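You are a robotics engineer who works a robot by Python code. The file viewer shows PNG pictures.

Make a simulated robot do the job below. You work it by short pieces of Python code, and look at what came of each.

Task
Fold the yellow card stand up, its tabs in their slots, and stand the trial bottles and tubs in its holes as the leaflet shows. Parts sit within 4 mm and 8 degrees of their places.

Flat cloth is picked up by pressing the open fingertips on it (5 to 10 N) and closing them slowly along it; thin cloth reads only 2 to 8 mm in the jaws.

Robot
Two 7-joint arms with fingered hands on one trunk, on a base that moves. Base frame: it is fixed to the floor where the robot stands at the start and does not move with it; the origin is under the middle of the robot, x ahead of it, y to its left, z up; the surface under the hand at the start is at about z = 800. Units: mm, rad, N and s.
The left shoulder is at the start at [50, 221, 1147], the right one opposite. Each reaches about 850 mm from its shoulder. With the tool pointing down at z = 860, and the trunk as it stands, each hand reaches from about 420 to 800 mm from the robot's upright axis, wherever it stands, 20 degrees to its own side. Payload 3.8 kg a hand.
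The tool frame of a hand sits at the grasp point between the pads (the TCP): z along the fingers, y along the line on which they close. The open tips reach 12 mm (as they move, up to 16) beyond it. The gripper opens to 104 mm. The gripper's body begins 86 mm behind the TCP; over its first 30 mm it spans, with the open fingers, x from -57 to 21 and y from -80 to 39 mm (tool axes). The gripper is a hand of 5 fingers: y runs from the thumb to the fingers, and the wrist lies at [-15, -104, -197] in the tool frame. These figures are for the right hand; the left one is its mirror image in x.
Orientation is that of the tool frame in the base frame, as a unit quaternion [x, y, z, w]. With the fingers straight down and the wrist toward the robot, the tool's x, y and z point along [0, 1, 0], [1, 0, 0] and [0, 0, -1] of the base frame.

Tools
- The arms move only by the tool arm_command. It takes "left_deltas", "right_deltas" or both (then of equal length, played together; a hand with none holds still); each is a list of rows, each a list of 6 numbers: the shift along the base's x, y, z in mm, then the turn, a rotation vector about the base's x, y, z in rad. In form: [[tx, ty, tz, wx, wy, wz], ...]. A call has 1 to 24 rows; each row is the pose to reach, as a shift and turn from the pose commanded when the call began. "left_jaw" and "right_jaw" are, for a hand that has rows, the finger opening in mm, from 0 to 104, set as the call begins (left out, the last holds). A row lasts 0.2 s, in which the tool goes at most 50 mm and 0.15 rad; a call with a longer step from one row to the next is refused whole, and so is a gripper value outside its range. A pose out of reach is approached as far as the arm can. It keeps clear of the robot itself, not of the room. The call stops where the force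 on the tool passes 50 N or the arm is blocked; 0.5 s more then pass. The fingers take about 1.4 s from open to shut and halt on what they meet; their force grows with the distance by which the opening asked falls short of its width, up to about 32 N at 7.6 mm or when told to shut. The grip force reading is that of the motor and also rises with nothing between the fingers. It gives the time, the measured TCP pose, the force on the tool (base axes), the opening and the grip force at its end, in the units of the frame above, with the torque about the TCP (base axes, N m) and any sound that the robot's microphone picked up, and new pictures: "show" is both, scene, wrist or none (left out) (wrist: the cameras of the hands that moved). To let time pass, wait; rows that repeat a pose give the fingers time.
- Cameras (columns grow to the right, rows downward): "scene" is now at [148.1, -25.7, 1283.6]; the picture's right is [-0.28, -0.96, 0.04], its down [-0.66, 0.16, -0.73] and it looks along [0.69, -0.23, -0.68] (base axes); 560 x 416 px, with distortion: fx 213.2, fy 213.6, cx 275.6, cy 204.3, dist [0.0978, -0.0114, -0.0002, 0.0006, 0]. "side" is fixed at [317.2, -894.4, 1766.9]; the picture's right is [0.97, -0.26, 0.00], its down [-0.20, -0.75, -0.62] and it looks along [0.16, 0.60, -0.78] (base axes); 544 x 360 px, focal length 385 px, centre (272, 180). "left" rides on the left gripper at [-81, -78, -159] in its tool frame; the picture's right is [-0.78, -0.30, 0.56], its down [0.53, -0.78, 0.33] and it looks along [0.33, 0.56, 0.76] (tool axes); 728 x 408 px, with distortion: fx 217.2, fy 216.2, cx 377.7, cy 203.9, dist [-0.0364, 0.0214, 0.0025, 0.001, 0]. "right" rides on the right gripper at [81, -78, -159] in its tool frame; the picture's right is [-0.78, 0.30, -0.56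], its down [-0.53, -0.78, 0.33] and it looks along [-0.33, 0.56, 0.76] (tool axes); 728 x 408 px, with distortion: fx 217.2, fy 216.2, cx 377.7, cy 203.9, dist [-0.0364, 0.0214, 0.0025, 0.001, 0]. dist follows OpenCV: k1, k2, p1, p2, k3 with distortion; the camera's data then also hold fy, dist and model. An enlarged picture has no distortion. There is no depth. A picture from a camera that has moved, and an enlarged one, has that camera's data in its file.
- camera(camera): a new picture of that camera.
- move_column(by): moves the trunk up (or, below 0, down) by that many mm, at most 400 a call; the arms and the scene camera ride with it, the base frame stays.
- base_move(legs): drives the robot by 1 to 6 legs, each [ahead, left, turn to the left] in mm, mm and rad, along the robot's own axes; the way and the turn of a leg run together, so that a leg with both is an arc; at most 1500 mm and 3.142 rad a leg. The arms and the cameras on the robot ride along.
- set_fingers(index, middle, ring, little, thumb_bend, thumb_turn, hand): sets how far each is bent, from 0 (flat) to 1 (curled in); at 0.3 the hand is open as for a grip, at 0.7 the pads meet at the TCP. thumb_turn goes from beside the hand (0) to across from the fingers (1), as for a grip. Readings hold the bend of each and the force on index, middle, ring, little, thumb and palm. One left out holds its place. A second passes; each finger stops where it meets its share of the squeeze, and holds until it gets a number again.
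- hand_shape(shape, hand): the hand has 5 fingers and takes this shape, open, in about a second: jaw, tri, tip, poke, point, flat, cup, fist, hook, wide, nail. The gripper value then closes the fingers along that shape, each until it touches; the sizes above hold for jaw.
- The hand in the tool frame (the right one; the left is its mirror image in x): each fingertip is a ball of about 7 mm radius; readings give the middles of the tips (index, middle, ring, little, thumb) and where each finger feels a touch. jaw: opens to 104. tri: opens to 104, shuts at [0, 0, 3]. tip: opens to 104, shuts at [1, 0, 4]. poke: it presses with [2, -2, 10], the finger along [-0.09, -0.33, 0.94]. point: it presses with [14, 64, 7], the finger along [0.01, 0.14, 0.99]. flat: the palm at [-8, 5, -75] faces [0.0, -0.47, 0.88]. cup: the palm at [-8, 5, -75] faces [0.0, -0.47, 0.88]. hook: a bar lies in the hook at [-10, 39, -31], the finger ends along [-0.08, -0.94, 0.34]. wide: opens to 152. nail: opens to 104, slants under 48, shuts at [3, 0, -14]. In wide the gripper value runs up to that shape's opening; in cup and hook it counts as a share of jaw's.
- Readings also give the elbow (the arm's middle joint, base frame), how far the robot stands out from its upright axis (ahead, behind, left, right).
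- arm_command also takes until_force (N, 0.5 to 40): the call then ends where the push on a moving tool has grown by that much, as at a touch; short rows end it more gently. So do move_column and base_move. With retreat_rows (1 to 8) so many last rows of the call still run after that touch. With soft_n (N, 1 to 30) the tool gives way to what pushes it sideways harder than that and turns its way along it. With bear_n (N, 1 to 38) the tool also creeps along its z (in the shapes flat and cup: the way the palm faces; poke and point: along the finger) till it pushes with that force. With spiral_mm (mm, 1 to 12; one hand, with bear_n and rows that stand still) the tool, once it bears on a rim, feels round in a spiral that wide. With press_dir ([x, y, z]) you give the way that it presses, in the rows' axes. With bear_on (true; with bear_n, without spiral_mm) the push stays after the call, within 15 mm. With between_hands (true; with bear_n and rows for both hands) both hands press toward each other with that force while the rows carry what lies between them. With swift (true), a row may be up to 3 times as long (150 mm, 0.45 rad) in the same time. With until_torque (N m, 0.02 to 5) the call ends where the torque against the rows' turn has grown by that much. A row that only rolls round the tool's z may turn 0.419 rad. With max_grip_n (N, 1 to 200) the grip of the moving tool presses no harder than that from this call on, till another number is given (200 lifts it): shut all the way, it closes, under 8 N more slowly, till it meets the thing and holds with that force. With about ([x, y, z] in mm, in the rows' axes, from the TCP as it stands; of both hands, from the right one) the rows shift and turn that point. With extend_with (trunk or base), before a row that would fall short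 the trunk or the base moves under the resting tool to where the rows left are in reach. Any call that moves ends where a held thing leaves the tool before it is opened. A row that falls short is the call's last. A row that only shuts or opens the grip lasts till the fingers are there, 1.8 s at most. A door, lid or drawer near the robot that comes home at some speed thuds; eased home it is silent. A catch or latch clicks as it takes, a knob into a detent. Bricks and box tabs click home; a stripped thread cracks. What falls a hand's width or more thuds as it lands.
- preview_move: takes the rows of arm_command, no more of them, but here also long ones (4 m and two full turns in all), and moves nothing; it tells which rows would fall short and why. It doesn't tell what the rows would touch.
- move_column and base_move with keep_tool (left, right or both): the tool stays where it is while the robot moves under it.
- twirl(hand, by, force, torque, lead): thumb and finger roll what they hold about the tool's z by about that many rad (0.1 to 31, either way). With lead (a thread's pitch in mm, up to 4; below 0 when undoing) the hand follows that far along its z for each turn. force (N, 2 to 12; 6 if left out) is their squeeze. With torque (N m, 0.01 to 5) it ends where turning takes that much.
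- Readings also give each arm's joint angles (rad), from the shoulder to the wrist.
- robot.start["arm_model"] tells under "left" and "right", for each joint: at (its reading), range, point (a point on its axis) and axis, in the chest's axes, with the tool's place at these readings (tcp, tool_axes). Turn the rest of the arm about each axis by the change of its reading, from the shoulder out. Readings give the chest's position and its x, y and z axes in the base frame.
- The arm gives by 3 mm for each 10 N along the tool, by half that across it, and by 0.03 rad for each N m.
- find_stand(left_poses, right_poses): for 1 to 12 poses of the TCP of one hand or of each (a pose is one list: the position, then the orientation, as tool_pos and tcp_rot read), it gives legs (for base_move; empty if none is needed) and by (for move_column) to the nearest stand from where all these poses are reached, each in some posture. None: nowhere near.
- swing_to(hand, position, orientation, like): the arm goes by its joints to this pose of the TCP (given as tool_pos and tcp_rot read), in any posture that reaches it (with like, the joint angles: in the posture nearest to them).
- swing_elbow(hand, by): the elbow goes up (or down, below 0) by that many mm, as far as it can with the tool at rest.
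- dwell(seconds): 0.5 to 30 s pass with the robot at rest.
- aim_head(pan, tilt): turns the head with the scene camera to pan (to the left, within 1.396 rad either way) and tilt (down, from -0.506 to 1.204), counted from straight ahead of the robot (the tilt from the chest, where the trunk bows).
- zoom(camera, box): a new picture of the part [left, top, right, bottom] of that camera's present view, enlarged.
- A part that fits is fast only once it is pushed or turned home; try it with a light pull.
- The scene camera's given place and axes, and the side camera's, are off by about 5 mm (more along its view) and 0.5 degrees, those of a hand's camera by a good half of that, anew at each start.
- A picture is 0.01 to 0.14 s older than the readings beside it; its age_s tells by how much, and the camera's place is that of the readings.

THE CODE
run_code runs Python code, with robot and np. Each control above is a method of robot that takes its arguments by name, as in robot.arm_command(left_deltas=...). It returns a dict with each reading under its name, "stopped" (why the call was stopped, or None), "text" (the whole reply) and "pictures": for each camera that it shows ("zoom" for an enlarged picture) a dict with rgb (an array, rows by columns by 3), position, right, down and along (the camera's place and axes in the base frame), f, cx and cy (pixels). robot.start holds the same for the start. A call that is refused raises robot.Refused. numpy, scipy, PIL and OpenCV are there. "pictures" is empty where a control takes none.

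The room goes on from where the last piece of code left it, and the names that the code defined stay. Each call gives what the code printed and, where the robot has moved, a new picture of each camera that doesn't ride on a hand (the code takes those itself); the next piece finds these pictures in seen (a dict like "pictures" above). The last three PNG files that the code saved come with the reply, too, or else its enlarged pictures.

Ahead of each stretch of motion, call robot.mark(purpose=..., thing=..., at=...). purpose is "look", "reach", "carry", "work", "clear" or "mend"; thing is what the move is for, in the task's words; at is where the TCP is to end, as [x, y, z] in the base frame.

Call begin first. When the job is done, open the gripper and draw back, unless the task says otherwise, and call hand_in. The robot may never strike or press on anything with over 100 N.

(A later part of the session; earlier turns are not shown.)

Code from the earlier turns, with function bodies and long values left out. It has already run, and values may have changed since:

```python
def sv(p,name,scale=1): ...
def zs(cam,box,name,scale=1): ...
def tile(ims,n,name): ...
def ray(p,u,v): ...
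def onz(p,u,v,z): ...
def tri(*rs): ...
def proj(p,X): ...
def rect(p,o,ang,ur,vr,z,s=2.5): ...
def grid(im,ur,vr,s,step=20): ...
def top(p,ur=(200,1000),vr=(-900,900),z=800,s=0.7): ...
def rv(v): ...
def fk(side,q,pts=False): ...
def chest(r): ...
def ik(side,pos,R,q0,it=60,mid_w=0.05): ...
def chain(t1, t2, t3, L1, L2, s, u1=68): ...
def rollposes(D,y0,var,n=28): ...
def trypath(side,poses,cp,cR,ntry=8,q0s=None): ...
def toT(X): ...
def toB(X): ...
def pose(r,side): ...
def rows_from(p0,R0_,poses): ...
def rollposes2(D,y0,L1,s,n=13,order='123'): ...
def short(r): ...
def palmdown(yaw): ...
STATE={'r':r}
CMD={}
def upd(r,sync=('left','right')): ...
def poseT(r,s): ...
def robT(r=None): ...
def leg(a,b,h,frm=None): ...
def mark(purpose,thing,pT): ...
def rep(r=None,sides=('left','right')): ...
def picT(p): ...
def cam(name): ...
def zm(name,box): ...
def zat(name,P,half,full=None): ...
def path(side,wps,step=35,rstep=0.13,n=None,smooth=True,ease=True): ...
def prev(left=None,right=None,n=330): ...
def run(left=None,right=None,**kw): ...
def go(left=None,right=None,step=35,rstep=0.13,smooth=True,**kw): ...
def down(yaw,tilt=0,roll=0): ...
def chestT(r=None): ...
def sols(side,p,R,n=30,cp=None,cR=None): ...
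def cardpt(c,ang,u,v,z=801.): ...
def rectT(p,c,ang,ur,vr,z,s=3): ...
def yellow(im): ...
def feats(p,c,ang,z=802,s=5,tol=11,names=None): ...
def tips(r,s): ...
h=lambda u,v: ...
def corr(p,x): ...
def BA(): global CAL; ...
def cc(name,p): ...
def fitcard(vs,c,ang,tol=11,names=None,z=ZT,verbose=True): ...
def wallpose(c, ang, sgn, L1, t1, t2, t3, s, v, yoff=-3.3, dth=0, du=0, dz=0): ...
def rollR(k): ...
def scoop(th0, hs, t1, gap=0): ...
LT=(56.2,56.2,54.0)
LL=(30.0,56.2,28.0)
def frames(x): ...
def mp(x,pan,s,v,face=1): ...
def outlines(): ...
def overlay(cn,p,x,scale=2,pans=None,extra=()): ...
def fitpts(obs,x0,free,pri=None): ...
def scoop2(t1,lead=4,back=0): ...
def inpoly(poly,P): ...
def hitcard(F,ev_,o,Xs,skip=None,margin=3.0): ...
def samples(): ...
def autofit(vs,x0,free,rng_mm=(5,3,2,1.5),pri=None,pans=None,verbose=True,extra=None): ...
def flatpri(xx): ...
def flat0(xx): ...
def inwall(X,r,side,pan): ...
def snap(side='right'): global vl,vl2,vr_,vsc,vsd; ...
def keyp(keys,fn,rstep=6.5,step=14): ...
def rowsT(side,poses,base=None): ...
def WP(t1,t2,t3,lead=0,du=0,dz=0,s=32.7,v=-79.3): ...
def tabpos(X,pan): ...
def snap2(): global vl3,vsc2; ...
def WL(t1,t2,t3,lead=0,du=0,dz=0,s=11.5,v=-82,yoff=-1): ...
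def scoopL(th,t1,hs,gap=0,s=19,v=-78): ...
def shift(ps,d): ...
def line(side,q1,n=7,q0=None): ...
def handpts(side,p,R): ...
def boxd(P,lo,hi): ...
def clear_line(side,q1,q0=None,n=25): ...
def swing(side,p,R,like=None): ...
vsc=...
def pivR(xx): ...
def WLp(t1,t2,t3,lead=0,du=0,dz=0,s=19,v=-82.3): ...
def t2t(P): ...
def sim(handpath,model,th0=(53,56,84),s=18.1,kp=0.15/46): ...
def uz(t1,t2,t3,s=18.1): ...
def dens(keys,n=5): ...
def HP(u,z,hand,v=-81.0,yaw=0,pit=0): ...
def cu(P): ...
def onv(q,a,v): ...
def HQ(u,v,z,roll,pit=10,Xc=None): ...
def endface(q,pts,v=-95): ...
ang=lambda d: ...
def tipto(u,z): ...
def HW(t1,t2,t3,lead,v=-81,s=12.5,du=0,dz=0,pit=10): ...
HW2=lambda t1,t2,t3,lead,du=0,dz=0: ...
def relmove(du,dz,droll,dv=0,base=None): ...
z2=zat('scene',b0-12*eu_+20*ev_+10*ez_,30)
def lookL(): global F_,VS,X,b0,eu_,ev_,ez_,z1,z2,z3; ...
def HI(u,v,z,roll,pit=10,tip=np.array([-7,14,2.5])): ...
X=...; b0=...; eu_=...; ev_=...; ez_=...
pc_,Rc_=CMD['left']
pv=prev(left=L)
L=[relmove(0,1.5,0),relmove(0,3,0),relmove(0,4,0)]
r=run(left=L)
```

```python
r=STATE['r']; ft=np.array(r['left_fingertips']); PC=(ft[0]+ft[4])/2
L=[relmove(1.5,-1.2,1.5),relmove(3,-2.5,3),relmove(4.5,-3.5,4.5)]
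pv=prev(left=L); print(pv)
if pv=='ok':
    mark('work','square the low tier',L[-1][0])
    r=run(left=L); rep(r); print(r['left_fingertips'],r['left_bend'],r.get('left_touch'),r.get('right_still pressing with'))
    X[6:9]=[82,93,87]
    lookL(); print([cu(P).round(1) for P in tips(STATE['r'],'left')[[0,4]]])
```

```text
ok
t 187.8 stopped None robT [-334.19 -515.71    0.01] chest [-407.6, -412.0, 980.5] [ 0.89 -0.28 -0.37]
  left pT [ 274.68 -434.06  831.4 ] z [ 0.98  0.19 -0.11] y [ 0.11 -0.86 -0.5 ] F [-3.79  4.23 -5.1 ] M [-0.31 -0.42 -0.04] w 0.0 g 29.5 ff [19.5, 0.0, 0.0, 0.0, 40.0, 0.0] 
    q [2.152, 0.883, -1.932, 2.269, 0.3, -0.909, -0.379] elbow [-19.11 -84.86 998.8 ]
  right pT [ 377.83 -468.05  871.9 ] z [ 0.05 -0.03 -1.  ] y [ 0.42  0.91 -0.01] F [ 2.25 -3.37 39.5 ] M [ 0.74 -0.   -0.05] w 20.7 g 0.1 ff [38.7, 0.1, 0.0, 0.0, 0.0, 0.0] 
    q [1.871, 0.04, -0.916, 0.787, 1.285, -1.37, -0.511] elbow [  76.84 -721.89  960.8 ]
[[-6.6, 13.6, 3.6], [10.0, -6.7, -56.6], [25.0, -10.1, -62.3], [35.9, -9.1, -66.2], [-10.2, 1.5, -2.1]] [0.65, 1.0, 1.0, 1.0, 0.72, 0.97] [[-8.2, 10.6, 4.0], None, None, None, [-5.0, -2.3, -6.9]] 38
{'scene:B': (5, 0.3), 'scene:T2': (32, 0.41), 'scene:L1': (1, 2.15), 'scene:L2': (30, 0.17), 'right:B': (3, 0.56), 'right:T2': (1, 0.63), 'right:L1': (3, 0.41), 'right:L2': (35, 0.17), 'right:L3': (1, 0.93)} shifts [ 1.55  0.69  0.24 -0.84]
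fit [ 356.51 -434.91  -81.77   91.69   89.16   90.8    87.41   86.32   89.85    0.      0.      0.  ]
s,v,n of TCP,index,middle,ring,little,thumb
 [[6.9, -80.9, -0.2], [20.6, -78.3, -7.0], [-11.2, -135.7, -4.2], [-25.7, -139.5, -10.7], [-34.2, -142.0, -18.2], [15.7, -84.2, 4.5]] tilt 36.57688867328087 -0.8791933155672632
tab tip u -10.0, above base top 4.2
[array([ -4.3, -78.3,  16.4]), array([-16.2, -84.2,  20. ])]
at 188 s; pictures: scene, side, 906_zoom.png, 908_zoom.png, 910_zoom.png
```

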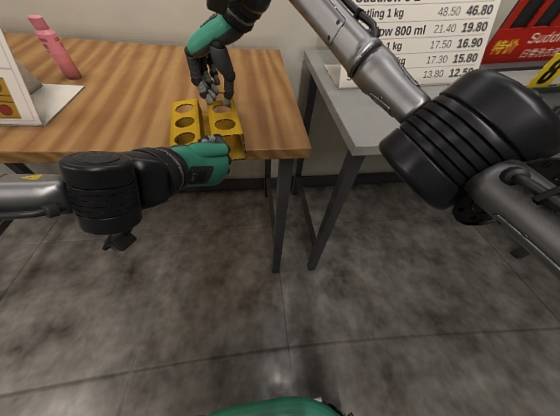

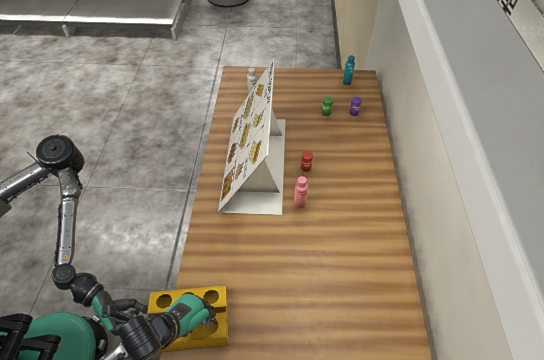

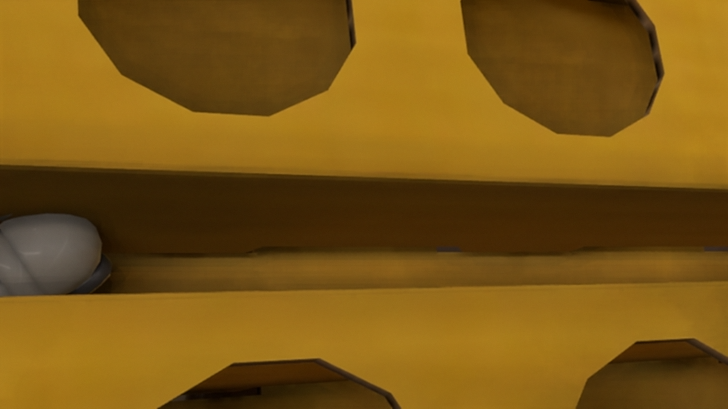

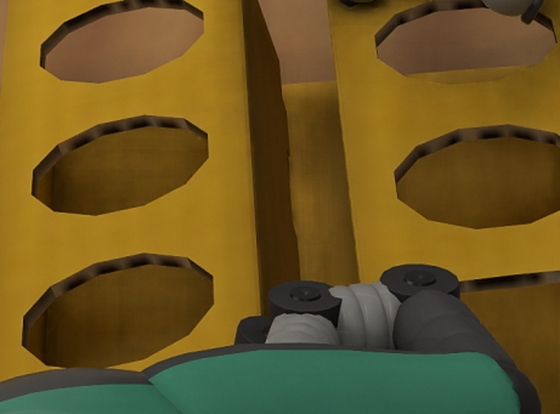

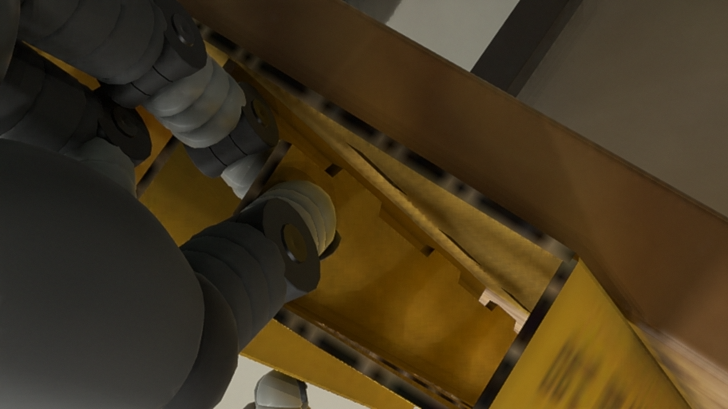

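```python
print(CMD)
lookL()
```

```text
{'left': (array([ 276.33, -432.99,  834.45]), array([[ 0.2 ,  0.11,  0.97],
       [-0.49, -0.85,  0.19],
       [ 0.85, -0.51, -0.12]])), 'right': (array([ 380.84, -467.28,  869.7 ]), array([[-0.91,  0.42,  0.05],
       [ 0.42,  0.91, -0.04],
       [-0.06, -0.02, -1.  ]]))}
{'scene:B': (5, 0.25), 'scene:T2': (25, 0.69), 'scene:L1': (1, 1.9), 'scene:L2': (16, 0.31), 'right:B': (6, 0.41), 'right:T2': (1, 0.64), 'right:L1': (3, 0.22), 'right:L2': (35, 0.17), 'right:L3': (1, 0.58)} shifts [ 0.84  0.63  0.25 -0.9 ]
fit [ 356.65 -435.5   -81.9    91.99   88.7    90.8    86.36   87.61   92.85    0.      0.      0.  ]
s,v,n of TCP,index,middle,ring,little,thumb
 [[6.6, -81.0, -0.7], [19.9, -78.4, -8.2], [-11.6, -135.8, -3.8], [-26.5, -139.5, -9.5], [-35.5, -142.1, -16.5], [15.6, -84.3, 3.5]] tilt 33.34822335632984 -0.7675662502975777
tab tip u -12.3, above base top 3.7
at 188 s; pictures: 917_zoom.png, 919_zoom.png, 921_zoom.png
```

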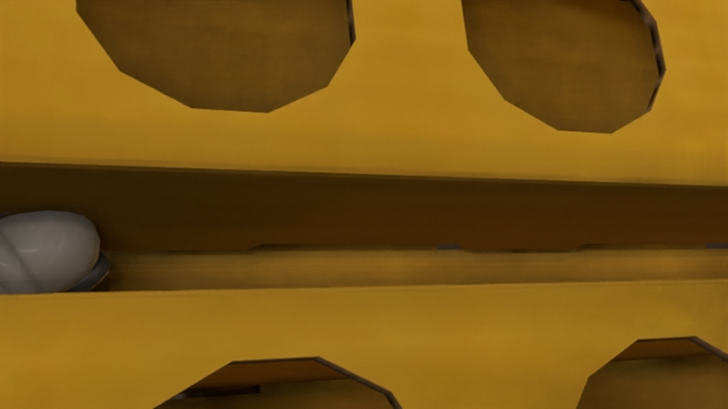

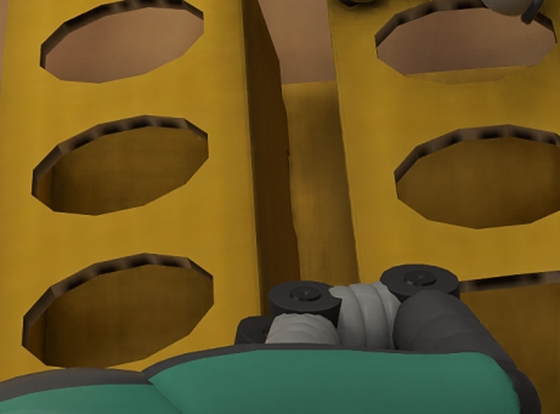

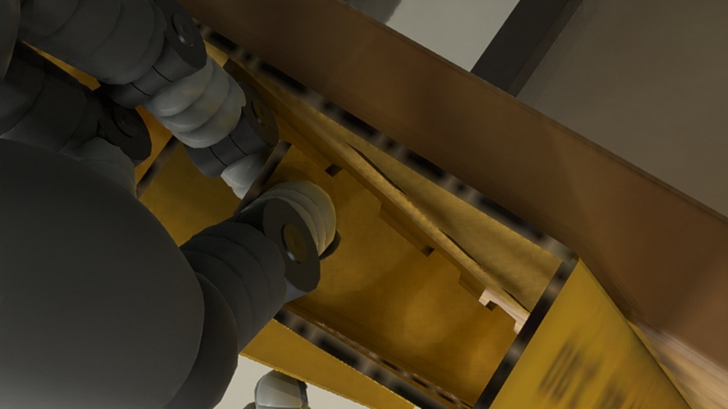

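```python
tg=relmove(-1.0,-2.5,2.0)
rows=path('left',[tg],n=3)
s=prev(left=rows); print(s)
if s=='ok':
    mark('work','low tier tabs of the card stand',tg[0])
    r=run(left=rows,until_force=10); rep(r,('left',)); print(r.get('left_touch'))
    lookL()
    z4=zat('left',b0-12*eu_-10*ev_+3*ez_,45)
```

```text
ok
  off left [-2.24 -2.85 -4.22] 0.008526787113272214
t 189.0 stopped None robT [-334.07 -515.78    0.01] chest [-406.0, -412.0, 978.8] [ 0.89 -0.28 -0.37]
  left pT [ 274.   -435.23  827.8 ] z [ 0.97  0.2  -0.11] y [ 0.11 -0.84 -0.54] F [-1.84  2.77 -3.4 ] M [-0.26 -0.31 -0.07] w 0.0 g 28.7 ff [20.0, 0.0, 0.1, 0.1, 36.9, 0.0] 
    q [2.19, 0.86, -1.962, 2.267, 0.33, -0.932, -0.393] elbow [ -14.41  -89.95 1001.8 ]
[[-8.0, 11.9, 4.4], None, None, None, [-5.1, -1.6, -6.7]]
{'scene:B': (3, 0.2), 'scene:T2': (23, 0.39), 'scene:L1': (1, 0.15), 'scene:L2': (10, 0.65), 'right:B': (7, 0.56), 'right:T2': (2, 0.5), 'right:L1': (21, 1.12), 'right:L2': (31, 0.58), 'right:L3': (1, 0.52)} shifts [ 0.38  0.13 -0.02 -0.24]
fit [ 356.48 -435.89  -81.66   91.97   89.45   90.8    85.42   93.48   98.06    0.      0.      0.  ]
s,v,n of TCP,index,middle,ring,little,thumb
 [[5.1, -81.5, -2.2], [17.2, -78.9, -11.5], [-13.5, -136.3, -2.9], [-29.0, -140.1, -6.5], [-38.8, -142.6, -12.3], [14.6, -84.9, 0.7]] tilt 25.49636354677627 -0.650862814964801
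tab tip u -18.0, above base top -0.9
at 189 s; pictures: scene, side, 931_zoom.png, 933_zoom.png, 935_zoom.png
```

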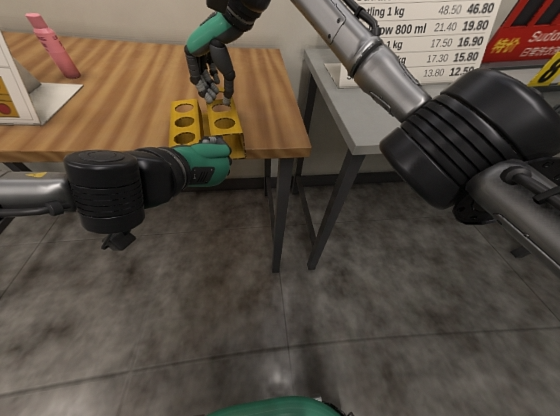

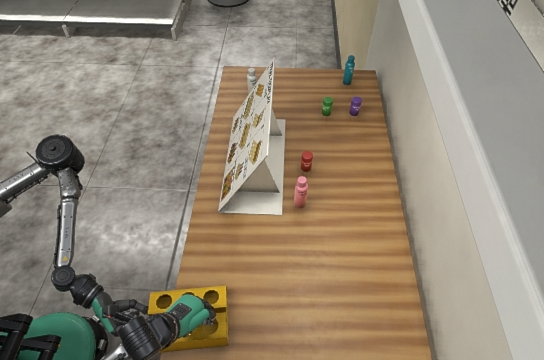

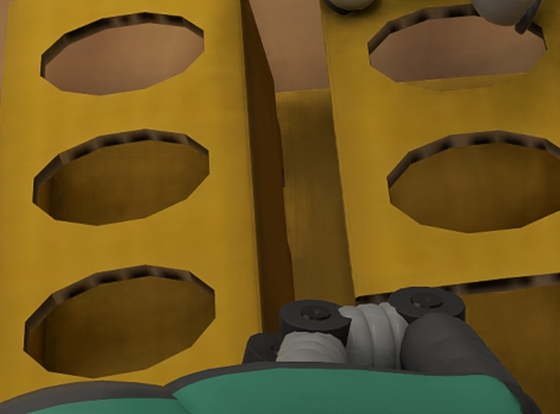

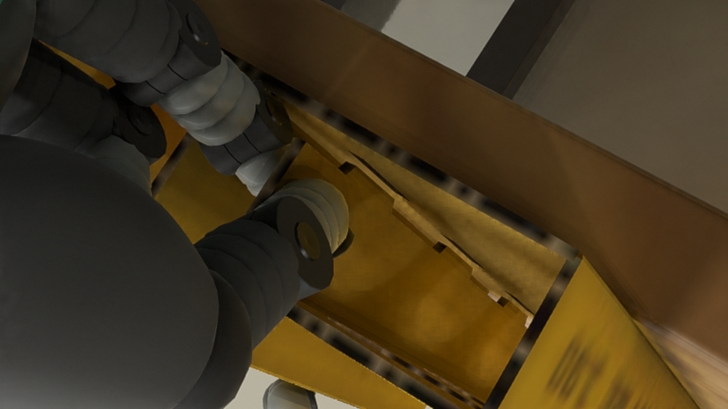

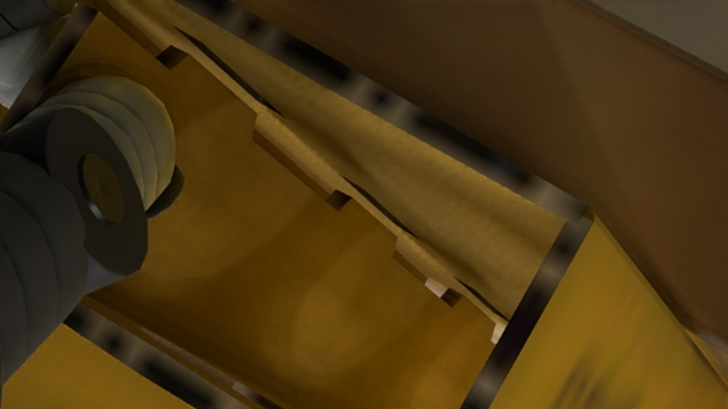

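```python
z5=zat('right',b0-12*eu_-0*ev_+2*ez_,30); z6=zat('right',b0-12*eu_+55*ev_+2*ez_,30)
q=cc('left',z4)
def drawpts(q,pts,name,scale=2):
    from PIL import Image, ImageDraw
    im=Image.fromarray(q['rgb'].astype(np.uint8)); im=im.resize((im.width*scale,im.height*scale),Image.LANCZOS); d=ImageDraw.Draw(im)
    for poly,col in pts:
        pp=[tuple((np.array(proj(q,P))+0.5)*scale) for P in poly]
        d.line(pp,fill=col,width=1)
    im.save(name)
print(LL,LT)
```

```text
(30.0, 56.2, 28.0) (56.2, 56.2, 54.0)
at 189 s; pictures: 938_zoom.png, 940_zoom.png
```

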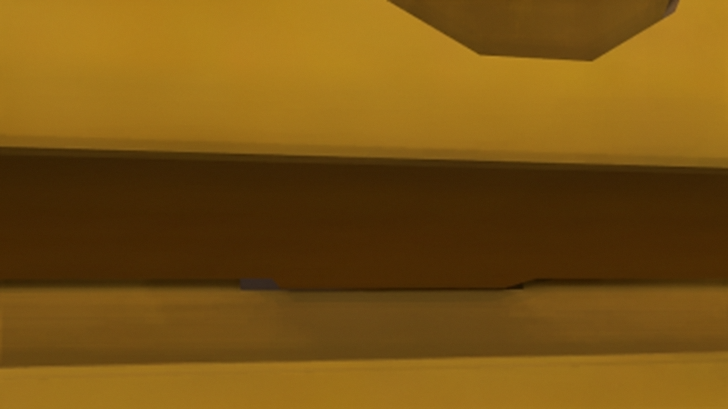

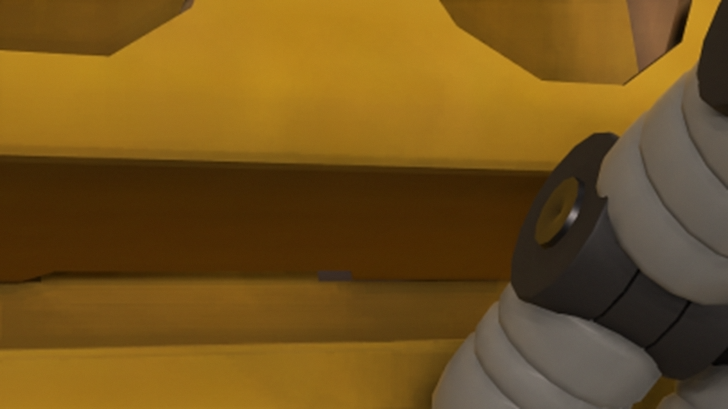

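```python
z7=zat('left',b0-12*eu_-25*ev_+2*ez_,20)
for n,z in (('right',z5),('left',z7),('scene',z2)):
    q=cc(n,z); print(n,cu(toT(np.array(q['position']))) if 0 else None, q['position'], cu(np.array(q['position'])))
sv(z7,'a.png',2); sv(z5,'b.png',2)
```

```text
right None [ 261.77 -494.29 1027.83] [  44.03 -102.18  225.73]
left None [  97.1  -357.26  818.19] [-115.44 -245.22   16.09]
scene None [ -88.72 -530.92 1083.39] [  29.42 -454.27  281.29]
at 189 s; pictures: a.png, b.png
```

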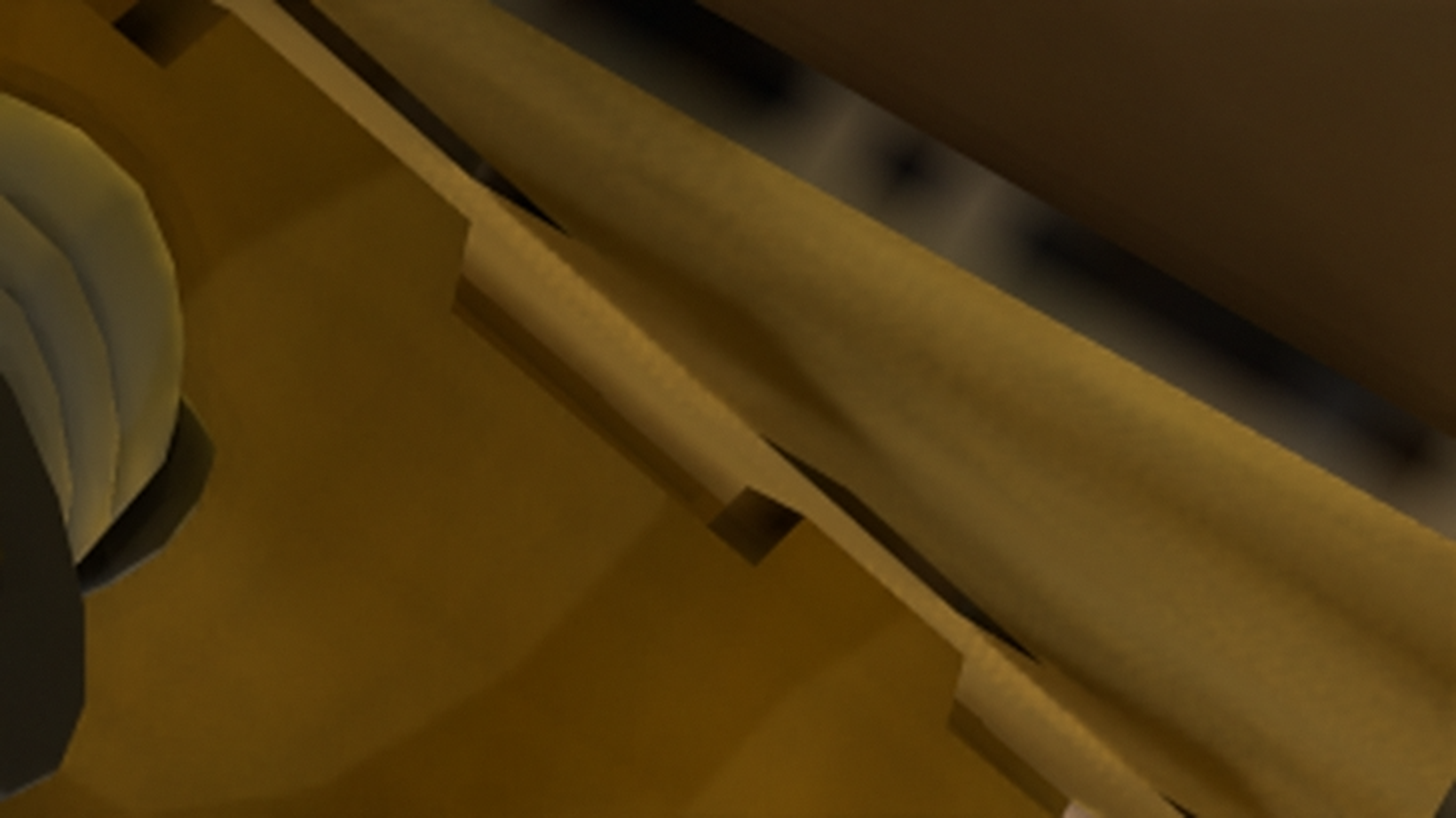

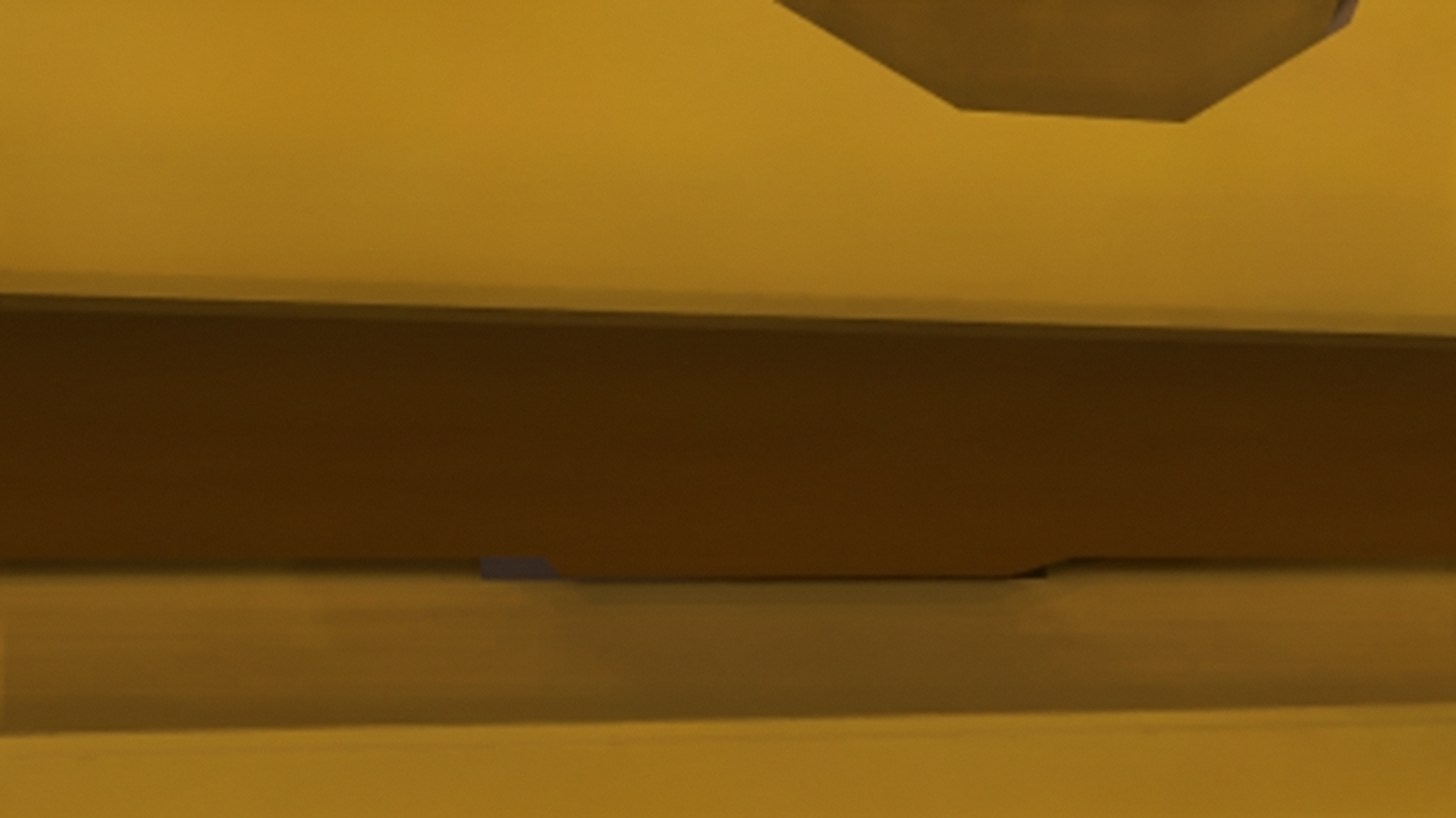

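```python
tg=relmove(-1.8,-1.3,0.0)
rows=path('left',[tg],n=2)
s=prev(left=rows); print(s)
if s=='ok':
    r=run(left=rows,until_force=8); rep(r,('left',)); print(r.get('left_touch'))
    lookL()
    z5=zat('right',b0-12*eu_-0*ev_+2*ez_,30); z7=zat('left',b0-12*eu_-25*ev_+2*ez_,30)
    sv(z7,'a.png',2); sv(z5,'b.png',2); sv(vsc,'c.png',2)
```

```text
ok
  off left [-1.95 -4.09 -2.82] 0.008526787113272236
t 189.7 stopped None robT [-334.16 -515.81    0.01] chest [-406.2, -412.3, 979.0] [ 0.89 -0.28 -0.37]
  left pT [ 274.04 -434.69  827.9 ] z [ 0.97  0.2  -0.11] y [ 0.11 -0.84 -0.54] F [-1.55 -0.08 -4.1 ] M [-0.21 -0.31 -0.05] w 0.0 g 29.9 ff [21.8, 0.0, 0.0, 0.1, 37.7, 0.1] 
    q [2.189, 0.866, -1.962, 2.267, 0.328, -0.927, -0.396] elbow [ -16.4   -85.77 1001.  ]
[[-8.8, 10.5, 3.7], None, None, None, [-4.5, -1.3, -7.2]]
{'scene:B': (4, 0.43), 'scene:T2': (16, 0.62), 'scene:L1': (1, 0.03), 'scene:L2': (13, 0.52), 'right:B': (7, 0.65), 'right:T2': (1, 0.65), 'right:L1': (22, 1.03), 'right:L2': (33, 0.57), 'right:L3': (1, 0.39)} shifts [ 0.17  0.41 -0.02 -0.13]
fit [ 356.43 -436.37  -81.74   92.81   88.21   90.8    83.7    94.06  103.46    0.      0.      0.  ]
s,v,n of TCP,index,middle,ring,little,thumb
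 [[5.8, -81.3, -2.8], [17.3, -78.7, -13.0], [-12.7, -136.1, -2.2], [-28.5, -139.8, -4.7], [-38.7, -142.3, -9.7], [15.5, -84.7, -0.6]] tilt 21.249274047022045 -0.5836413234395655
tab tip u -21.2, above base top 0.5
at 190 s; pictures: scene, side, a.png, b.png, c.png
```

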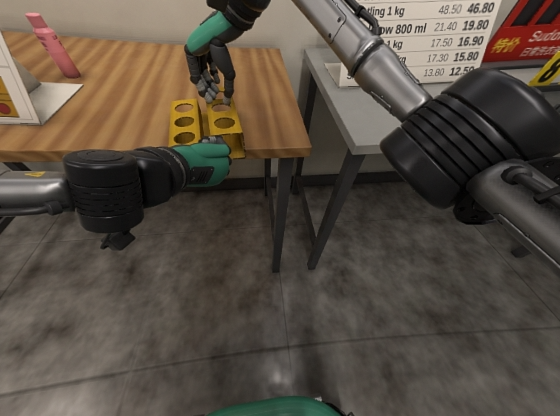

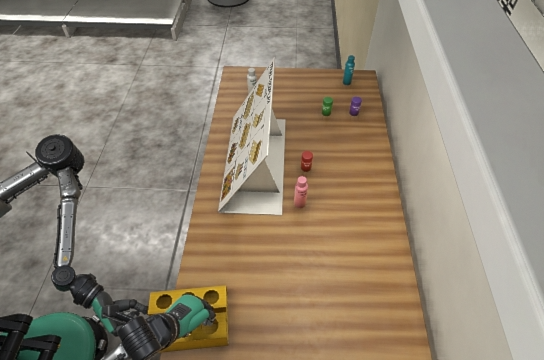

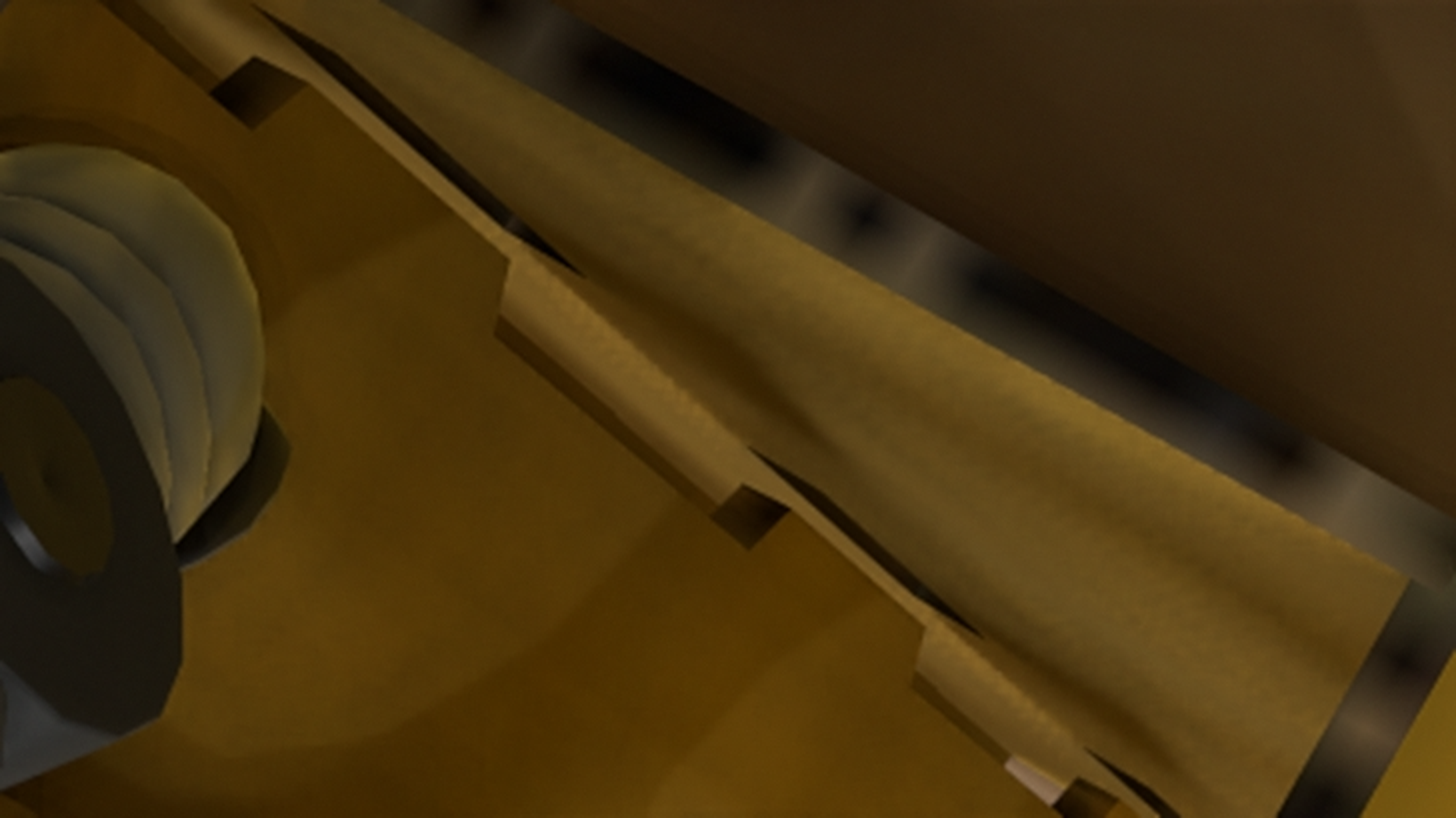

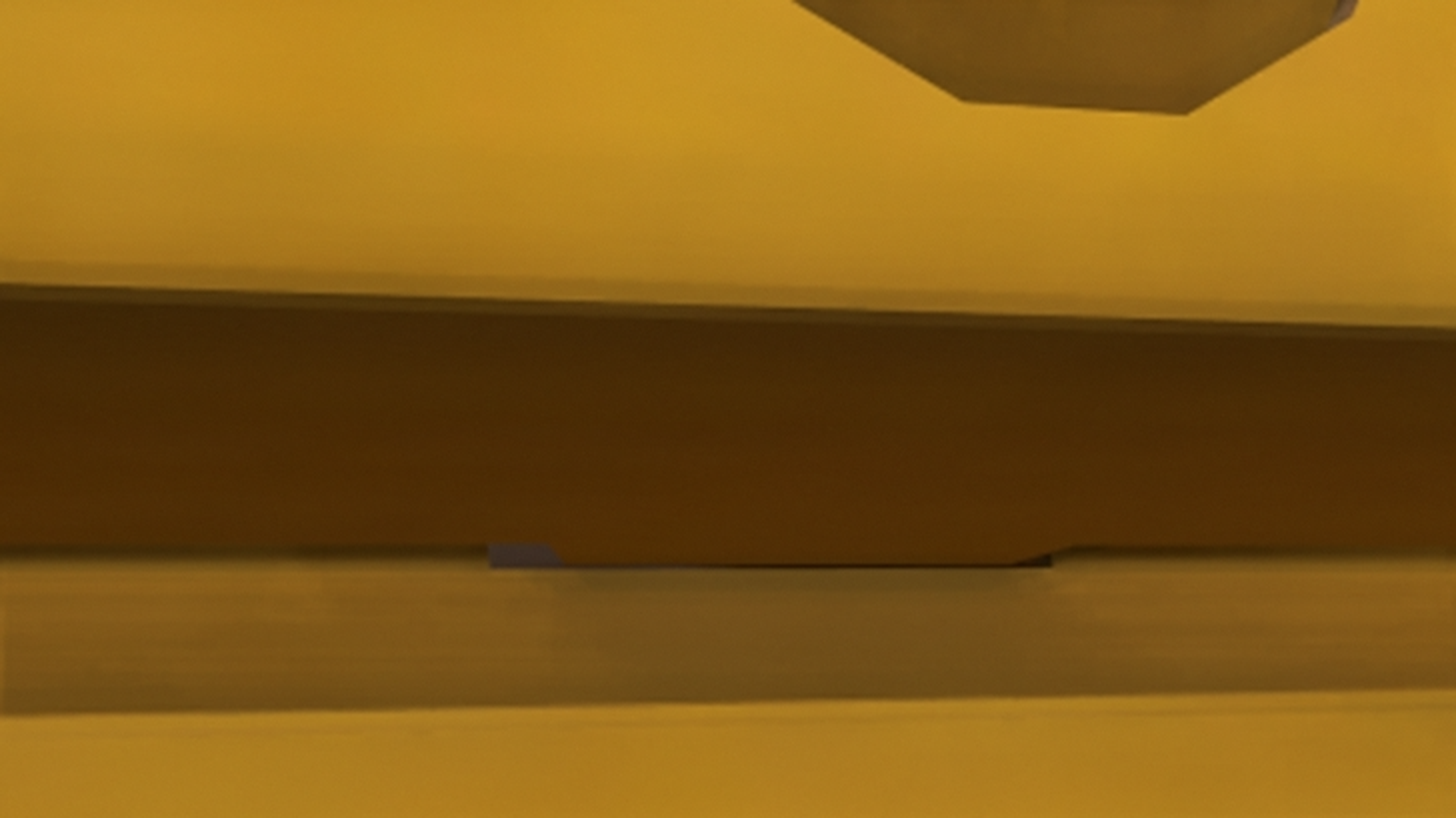

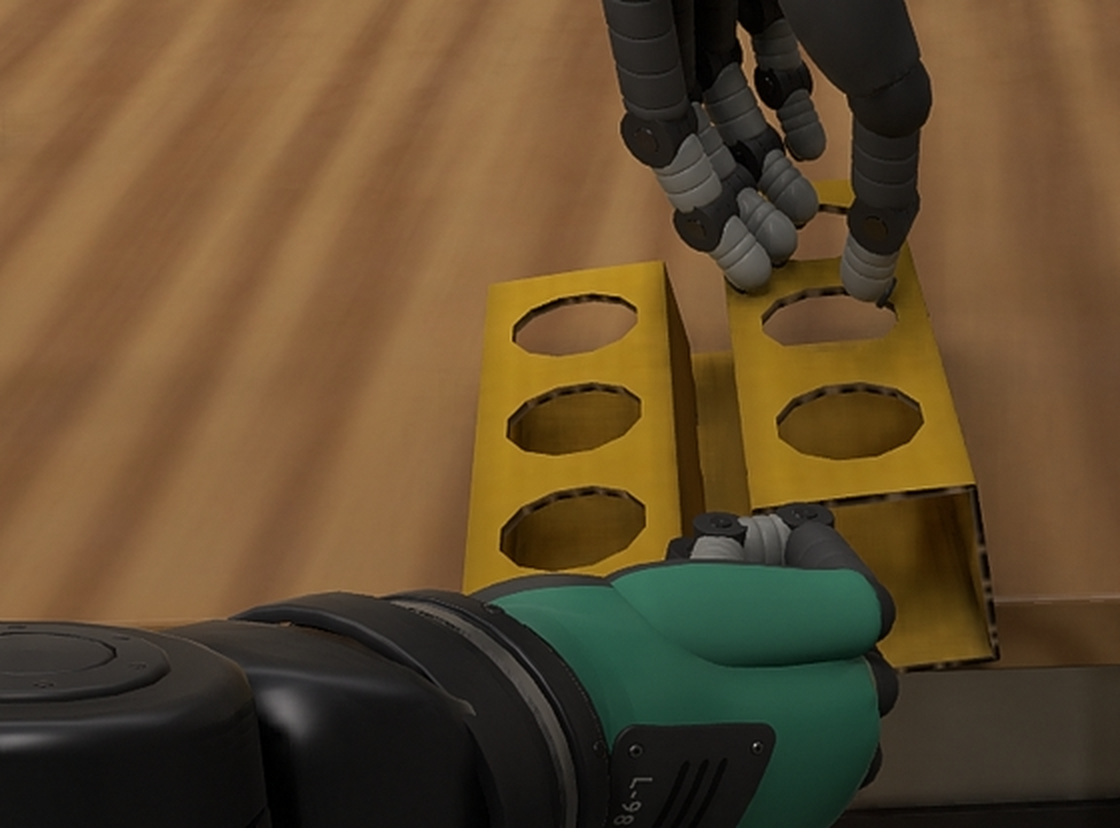

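```python
z8=zat('left',b0-42*eu_-95*ev_+14*ez_,62); sv(z8,'a.png',2)
```

```text
at 190 s; pictures: a.png
```

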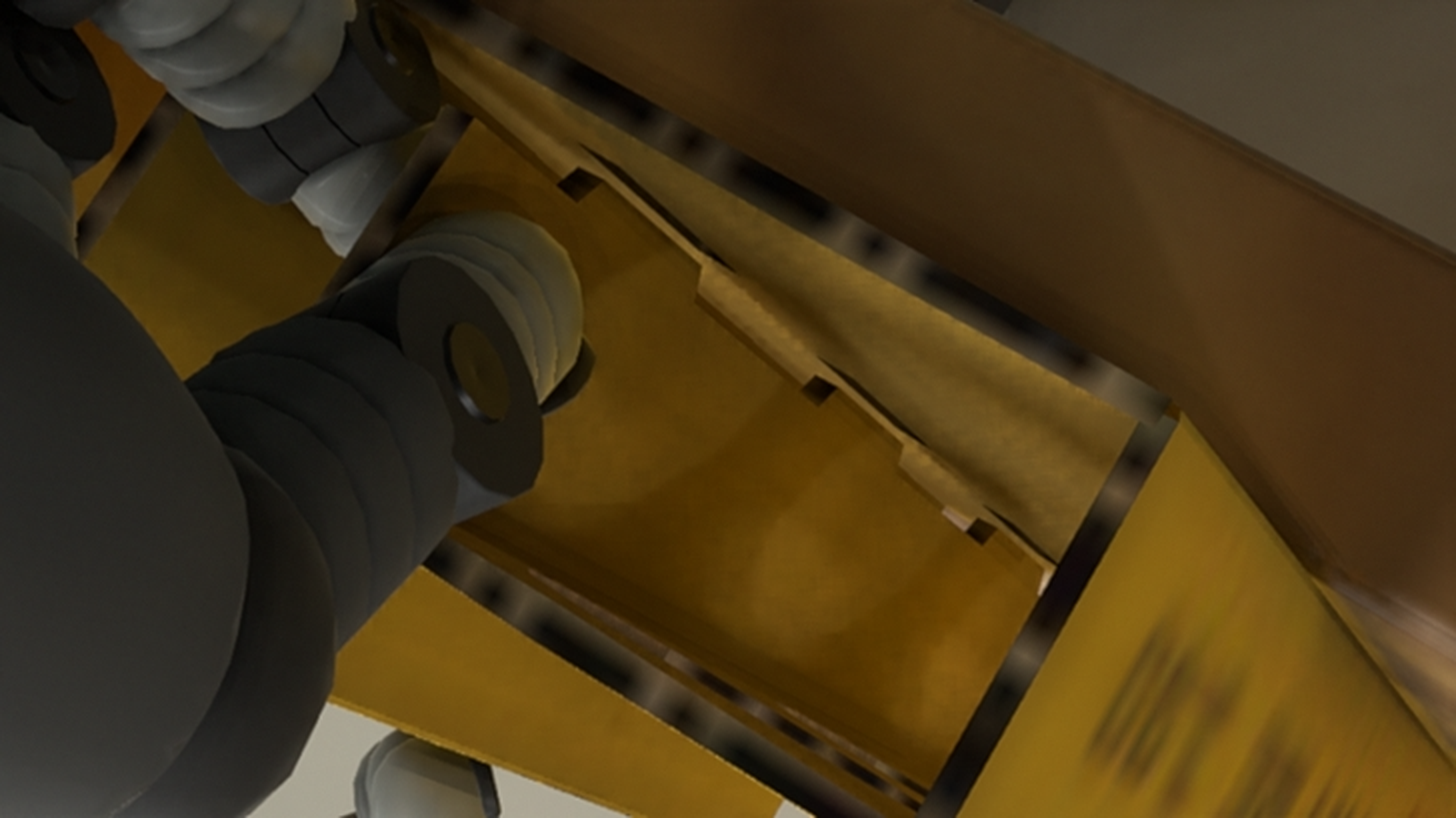

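```python
q=cc('left',z8)
P=endface(q,{'b1':(1138,420),'b2':(545,88),'o1':(1178,422),'o2':(962,812),'t1':(782,798),'t2':(425,567),'sh':(473,118),'w2':(405,224)})
P['w2']=onv(q,h(405,224),-92)[[0,2]]
base=ang(P['b1']-P['b2']); print('base',base,'L1',ang(P['o2']-P['o1']),'L2',ang(P['t2']-P['t1']),'L3',ang(P['sh']-P['w2']))
```

```text
{'b1': [-67.0, -0.9], 'b2': [-19.1, -0.5], 'o1': [-69.0, -2.0], 'o2': [-70.2, 23.9], 't1': [-60.8, 29.5], 't2': [-32.0, 31.4], 'sh': [-13.4, 3.7], 'w2': [-15.6, 13.0]}
base 359.4555366319913 L1 87.41311687208605 L2 176.1807314473115 L3 269.0411280315567
at 190 s; pictures: none, as the robot has not moved
```

```python
rows=[relmove(-0.5,-1.5,0),relmove(-0.7,-3,0),relmove(-0.7,-4.5,0),relmove(-0.5,-6,0),relmove(-0.3,-7.5,0)]
s=prev(left=rows); print(s)
if s=='ok':
    r=run(left=rows,until_force=10); rep(r,('left',)); print(r.get('left_touch')); print([l for l in r['text'].split('\n') if 'sound' in l or 'click' in l])
    z5=zat('right',b0-12*eu_-0*ev_+2*ez_,30); z8=zat('left',b0-42*eu_-95*ev_+14*ez_,66)
    sv(z8,'a.png',2); sv(z5,'b.png',1)
```

```text
ok
STOPPED stopped in row 5 (left hand): the force on the tool changed by as much as was asked; the commanded pose now lies on the row's line, as far along as the tool got
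t 191.5 stopped stopped in row 5 (left hand): the force on the tool changed by as much as was asked; the commanded pose now lies on the row's line, as far along as the tool got robT [-334.1  -515.68    0.01] chest [-408.0, -411.4, 979.3] [ 0.89 -0.28 -0.37]
  left pT [ 274.81 -433.81  827.8 ] z [ 0.98  0.19 -0.1 ] y [ 0.11 -0.84 -0.53] F [-5.37  0.99  0.8 ] M [-0.25 -0.22 -0.09] w 0.0 g 33.4 ff [27.4, 0.0, 0.0, 0.0, 38.9, 0.0] 
    q [2.171, 0.873, -1.957, 2.269, 0.298, -0.92, -0.386] elbow [-18.78 -86.85 998.4 ]
[[-7.5, 10.3, 4.6], None, None, None, [-5.0, 0.4, -5.0]]
[]
at 192 s; pictures: scene, side, a.png, b.png
```

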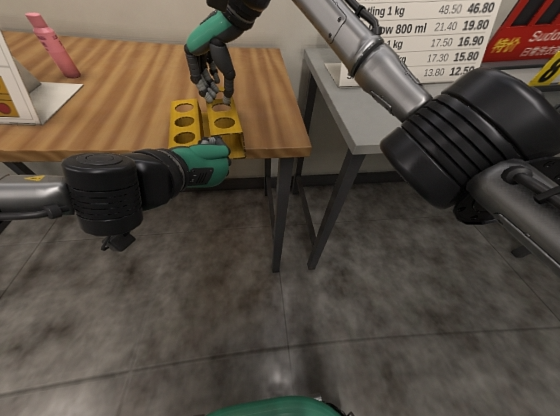

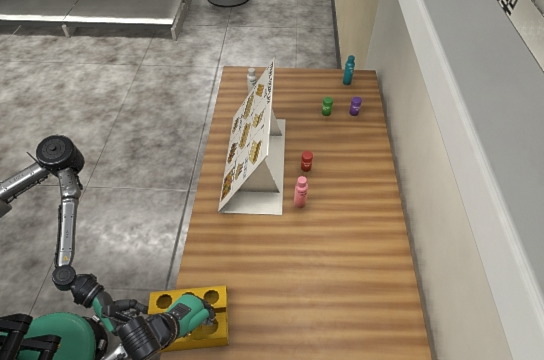

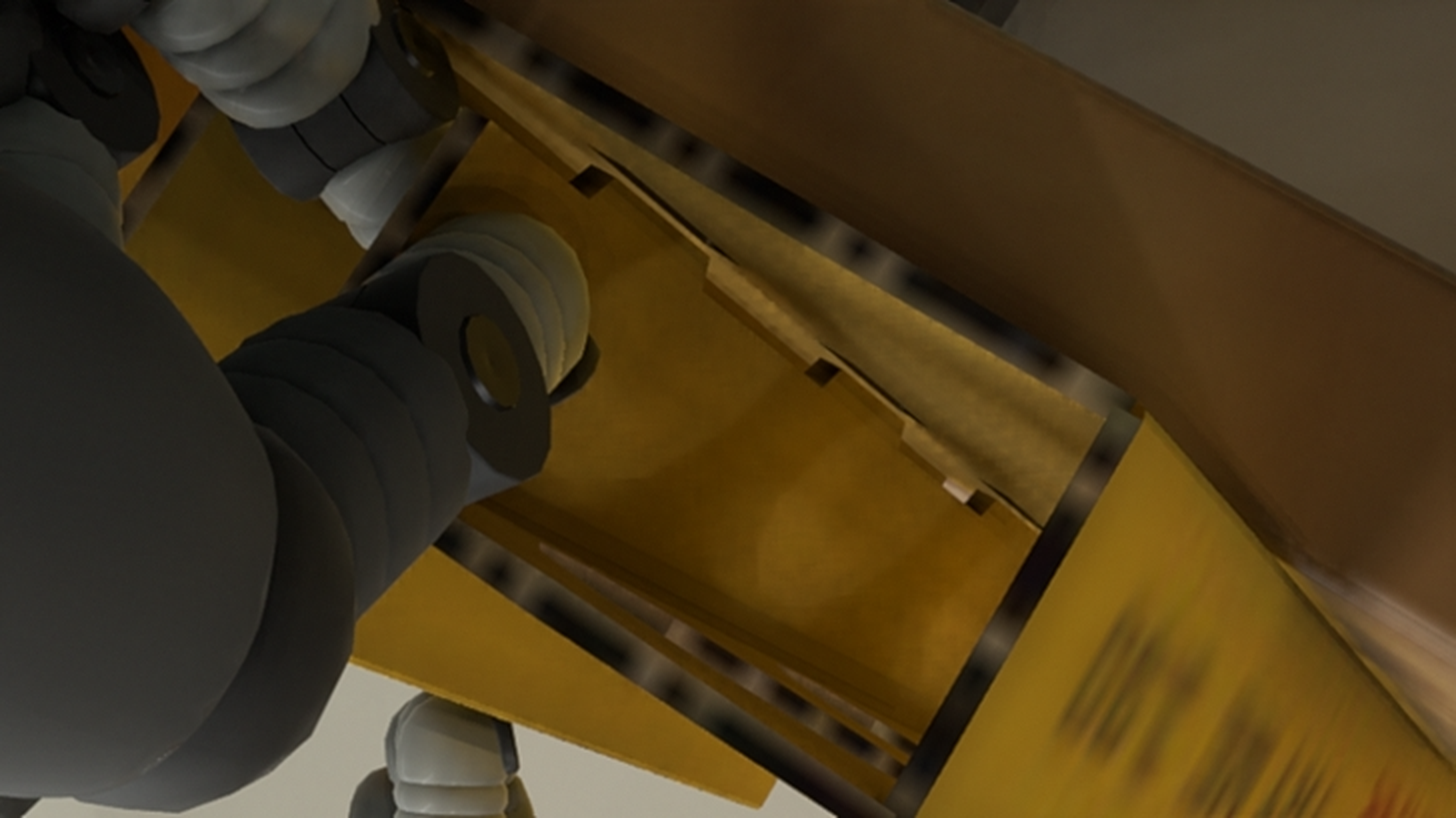

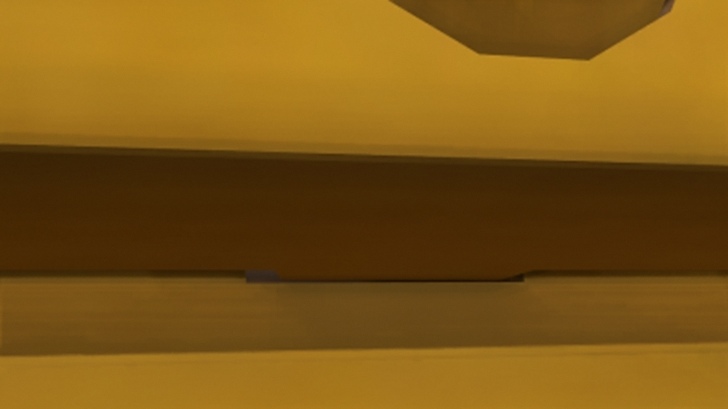

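```python
z9=zat('left',b0-5*eu_-95*ev_+5*ez_,34); sv(z9,'a.png',2)
z7=zat('left',b0-12*eu_-10*ev_+2*ez_,32); sv(z7,'b.png',2)
z6=zat('right',b0-8*eu_-75*ev_+5*ez_,34); sv(z6,'c.png',2)
r=STATE['r']; print(r['text'])
```

```text
time_s: 191.5
left_tool_pos: [127.3, -497.5, 827.8]
left_tcp_rot: [0.701, -0.247, 0.653, -0.146]
left_contact_force: [-4.8, 2.6, 0.8]
left_moment: [-0.3, -0.13, -0.09]
left_width: 0.0
left_grasp_force: 33.4
left_shape: fingers
left_bend: [0.65, 1.0, 1.0, 1.0, 0.72, 0.99]
left_finger forces: [27.4, 0.0, 0.0, 0.0, 38.9, 0.0]
left_fingertips: [[-5.7, 14.4, 3.6], [10.0, -6.7, -56.6], [25.0, -10.1, -62.3], [35.9, -9.1, -66.2], [-8.8, 2.5, -0.5]]
left_touch: [[-7.5, 10.3, 4.6], -, -, -, [-5.0, 0.4, -5.0]]
left_joint angles: [2.171, 0.873, -1.957, 2.269, 0.298, -0.92, -0.386]
left_elbow: [-44.7, -76.8, 998.4]
right_tool_pos: [215.3, -562.5, 870.5]
right_tcp_rot: [0.363, 0.931, -0.015, 0.026]
right_contact_force: [0.4, -4.5, 39.6]
right_still pressing with: 38
right_moment: [0.69, -0.25, -0.03]
right_width: 20.9
right_grasp_force: 0.0
right_shape: jaw
right_bend: [0.61, 0.62, 0.62, 0.62, 0.62, 1.0]
right_finger forces: [38.9, 0.0, 0.0, 0.1, 0.0, 0.0]
right_fingertips: [[6.6, 18.3, 5.1], [-10.8, 18.0, 4.5], [-28.3, 19.7, -0.2], [-41.6, 19.8, -12.2], [0.3, -19.3, 2.4]]
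right_touch: [[9.2, 18.5, 12.4], -, -, -, -]
right_joint angles: [1.874, 0.044, -0.915, 0.792, 1.283, -1.372, -0.508]
right_elbow: [-151.0, -711.5, 956.5]
left joints allow a turn about the tool's z of: [2.967, -4.363]
trunk travel left (down, up): [-71.0, 385.0]
robot x, y, heading: [-477.1, -387.2, -0.303]
stands out: [779.0, 361.0, 492.0, 359.0]
chest position: [-408.0, -411.4, 979.3]
chest axes: [[0.8866, -0.2765, -0.3708], [0.298, 0.9546, 0.0008], [0.3537, -0.1113, 0.9287]]
head pan, tilt: [-0.122, 0.497]
stopped in row 5 (left hand): the force on the tool changed by as much as was asked; the commanded pose now lies on the row's line, as far along as the tool got
at 192 s; pictures: a.png, b.png, c.png
```

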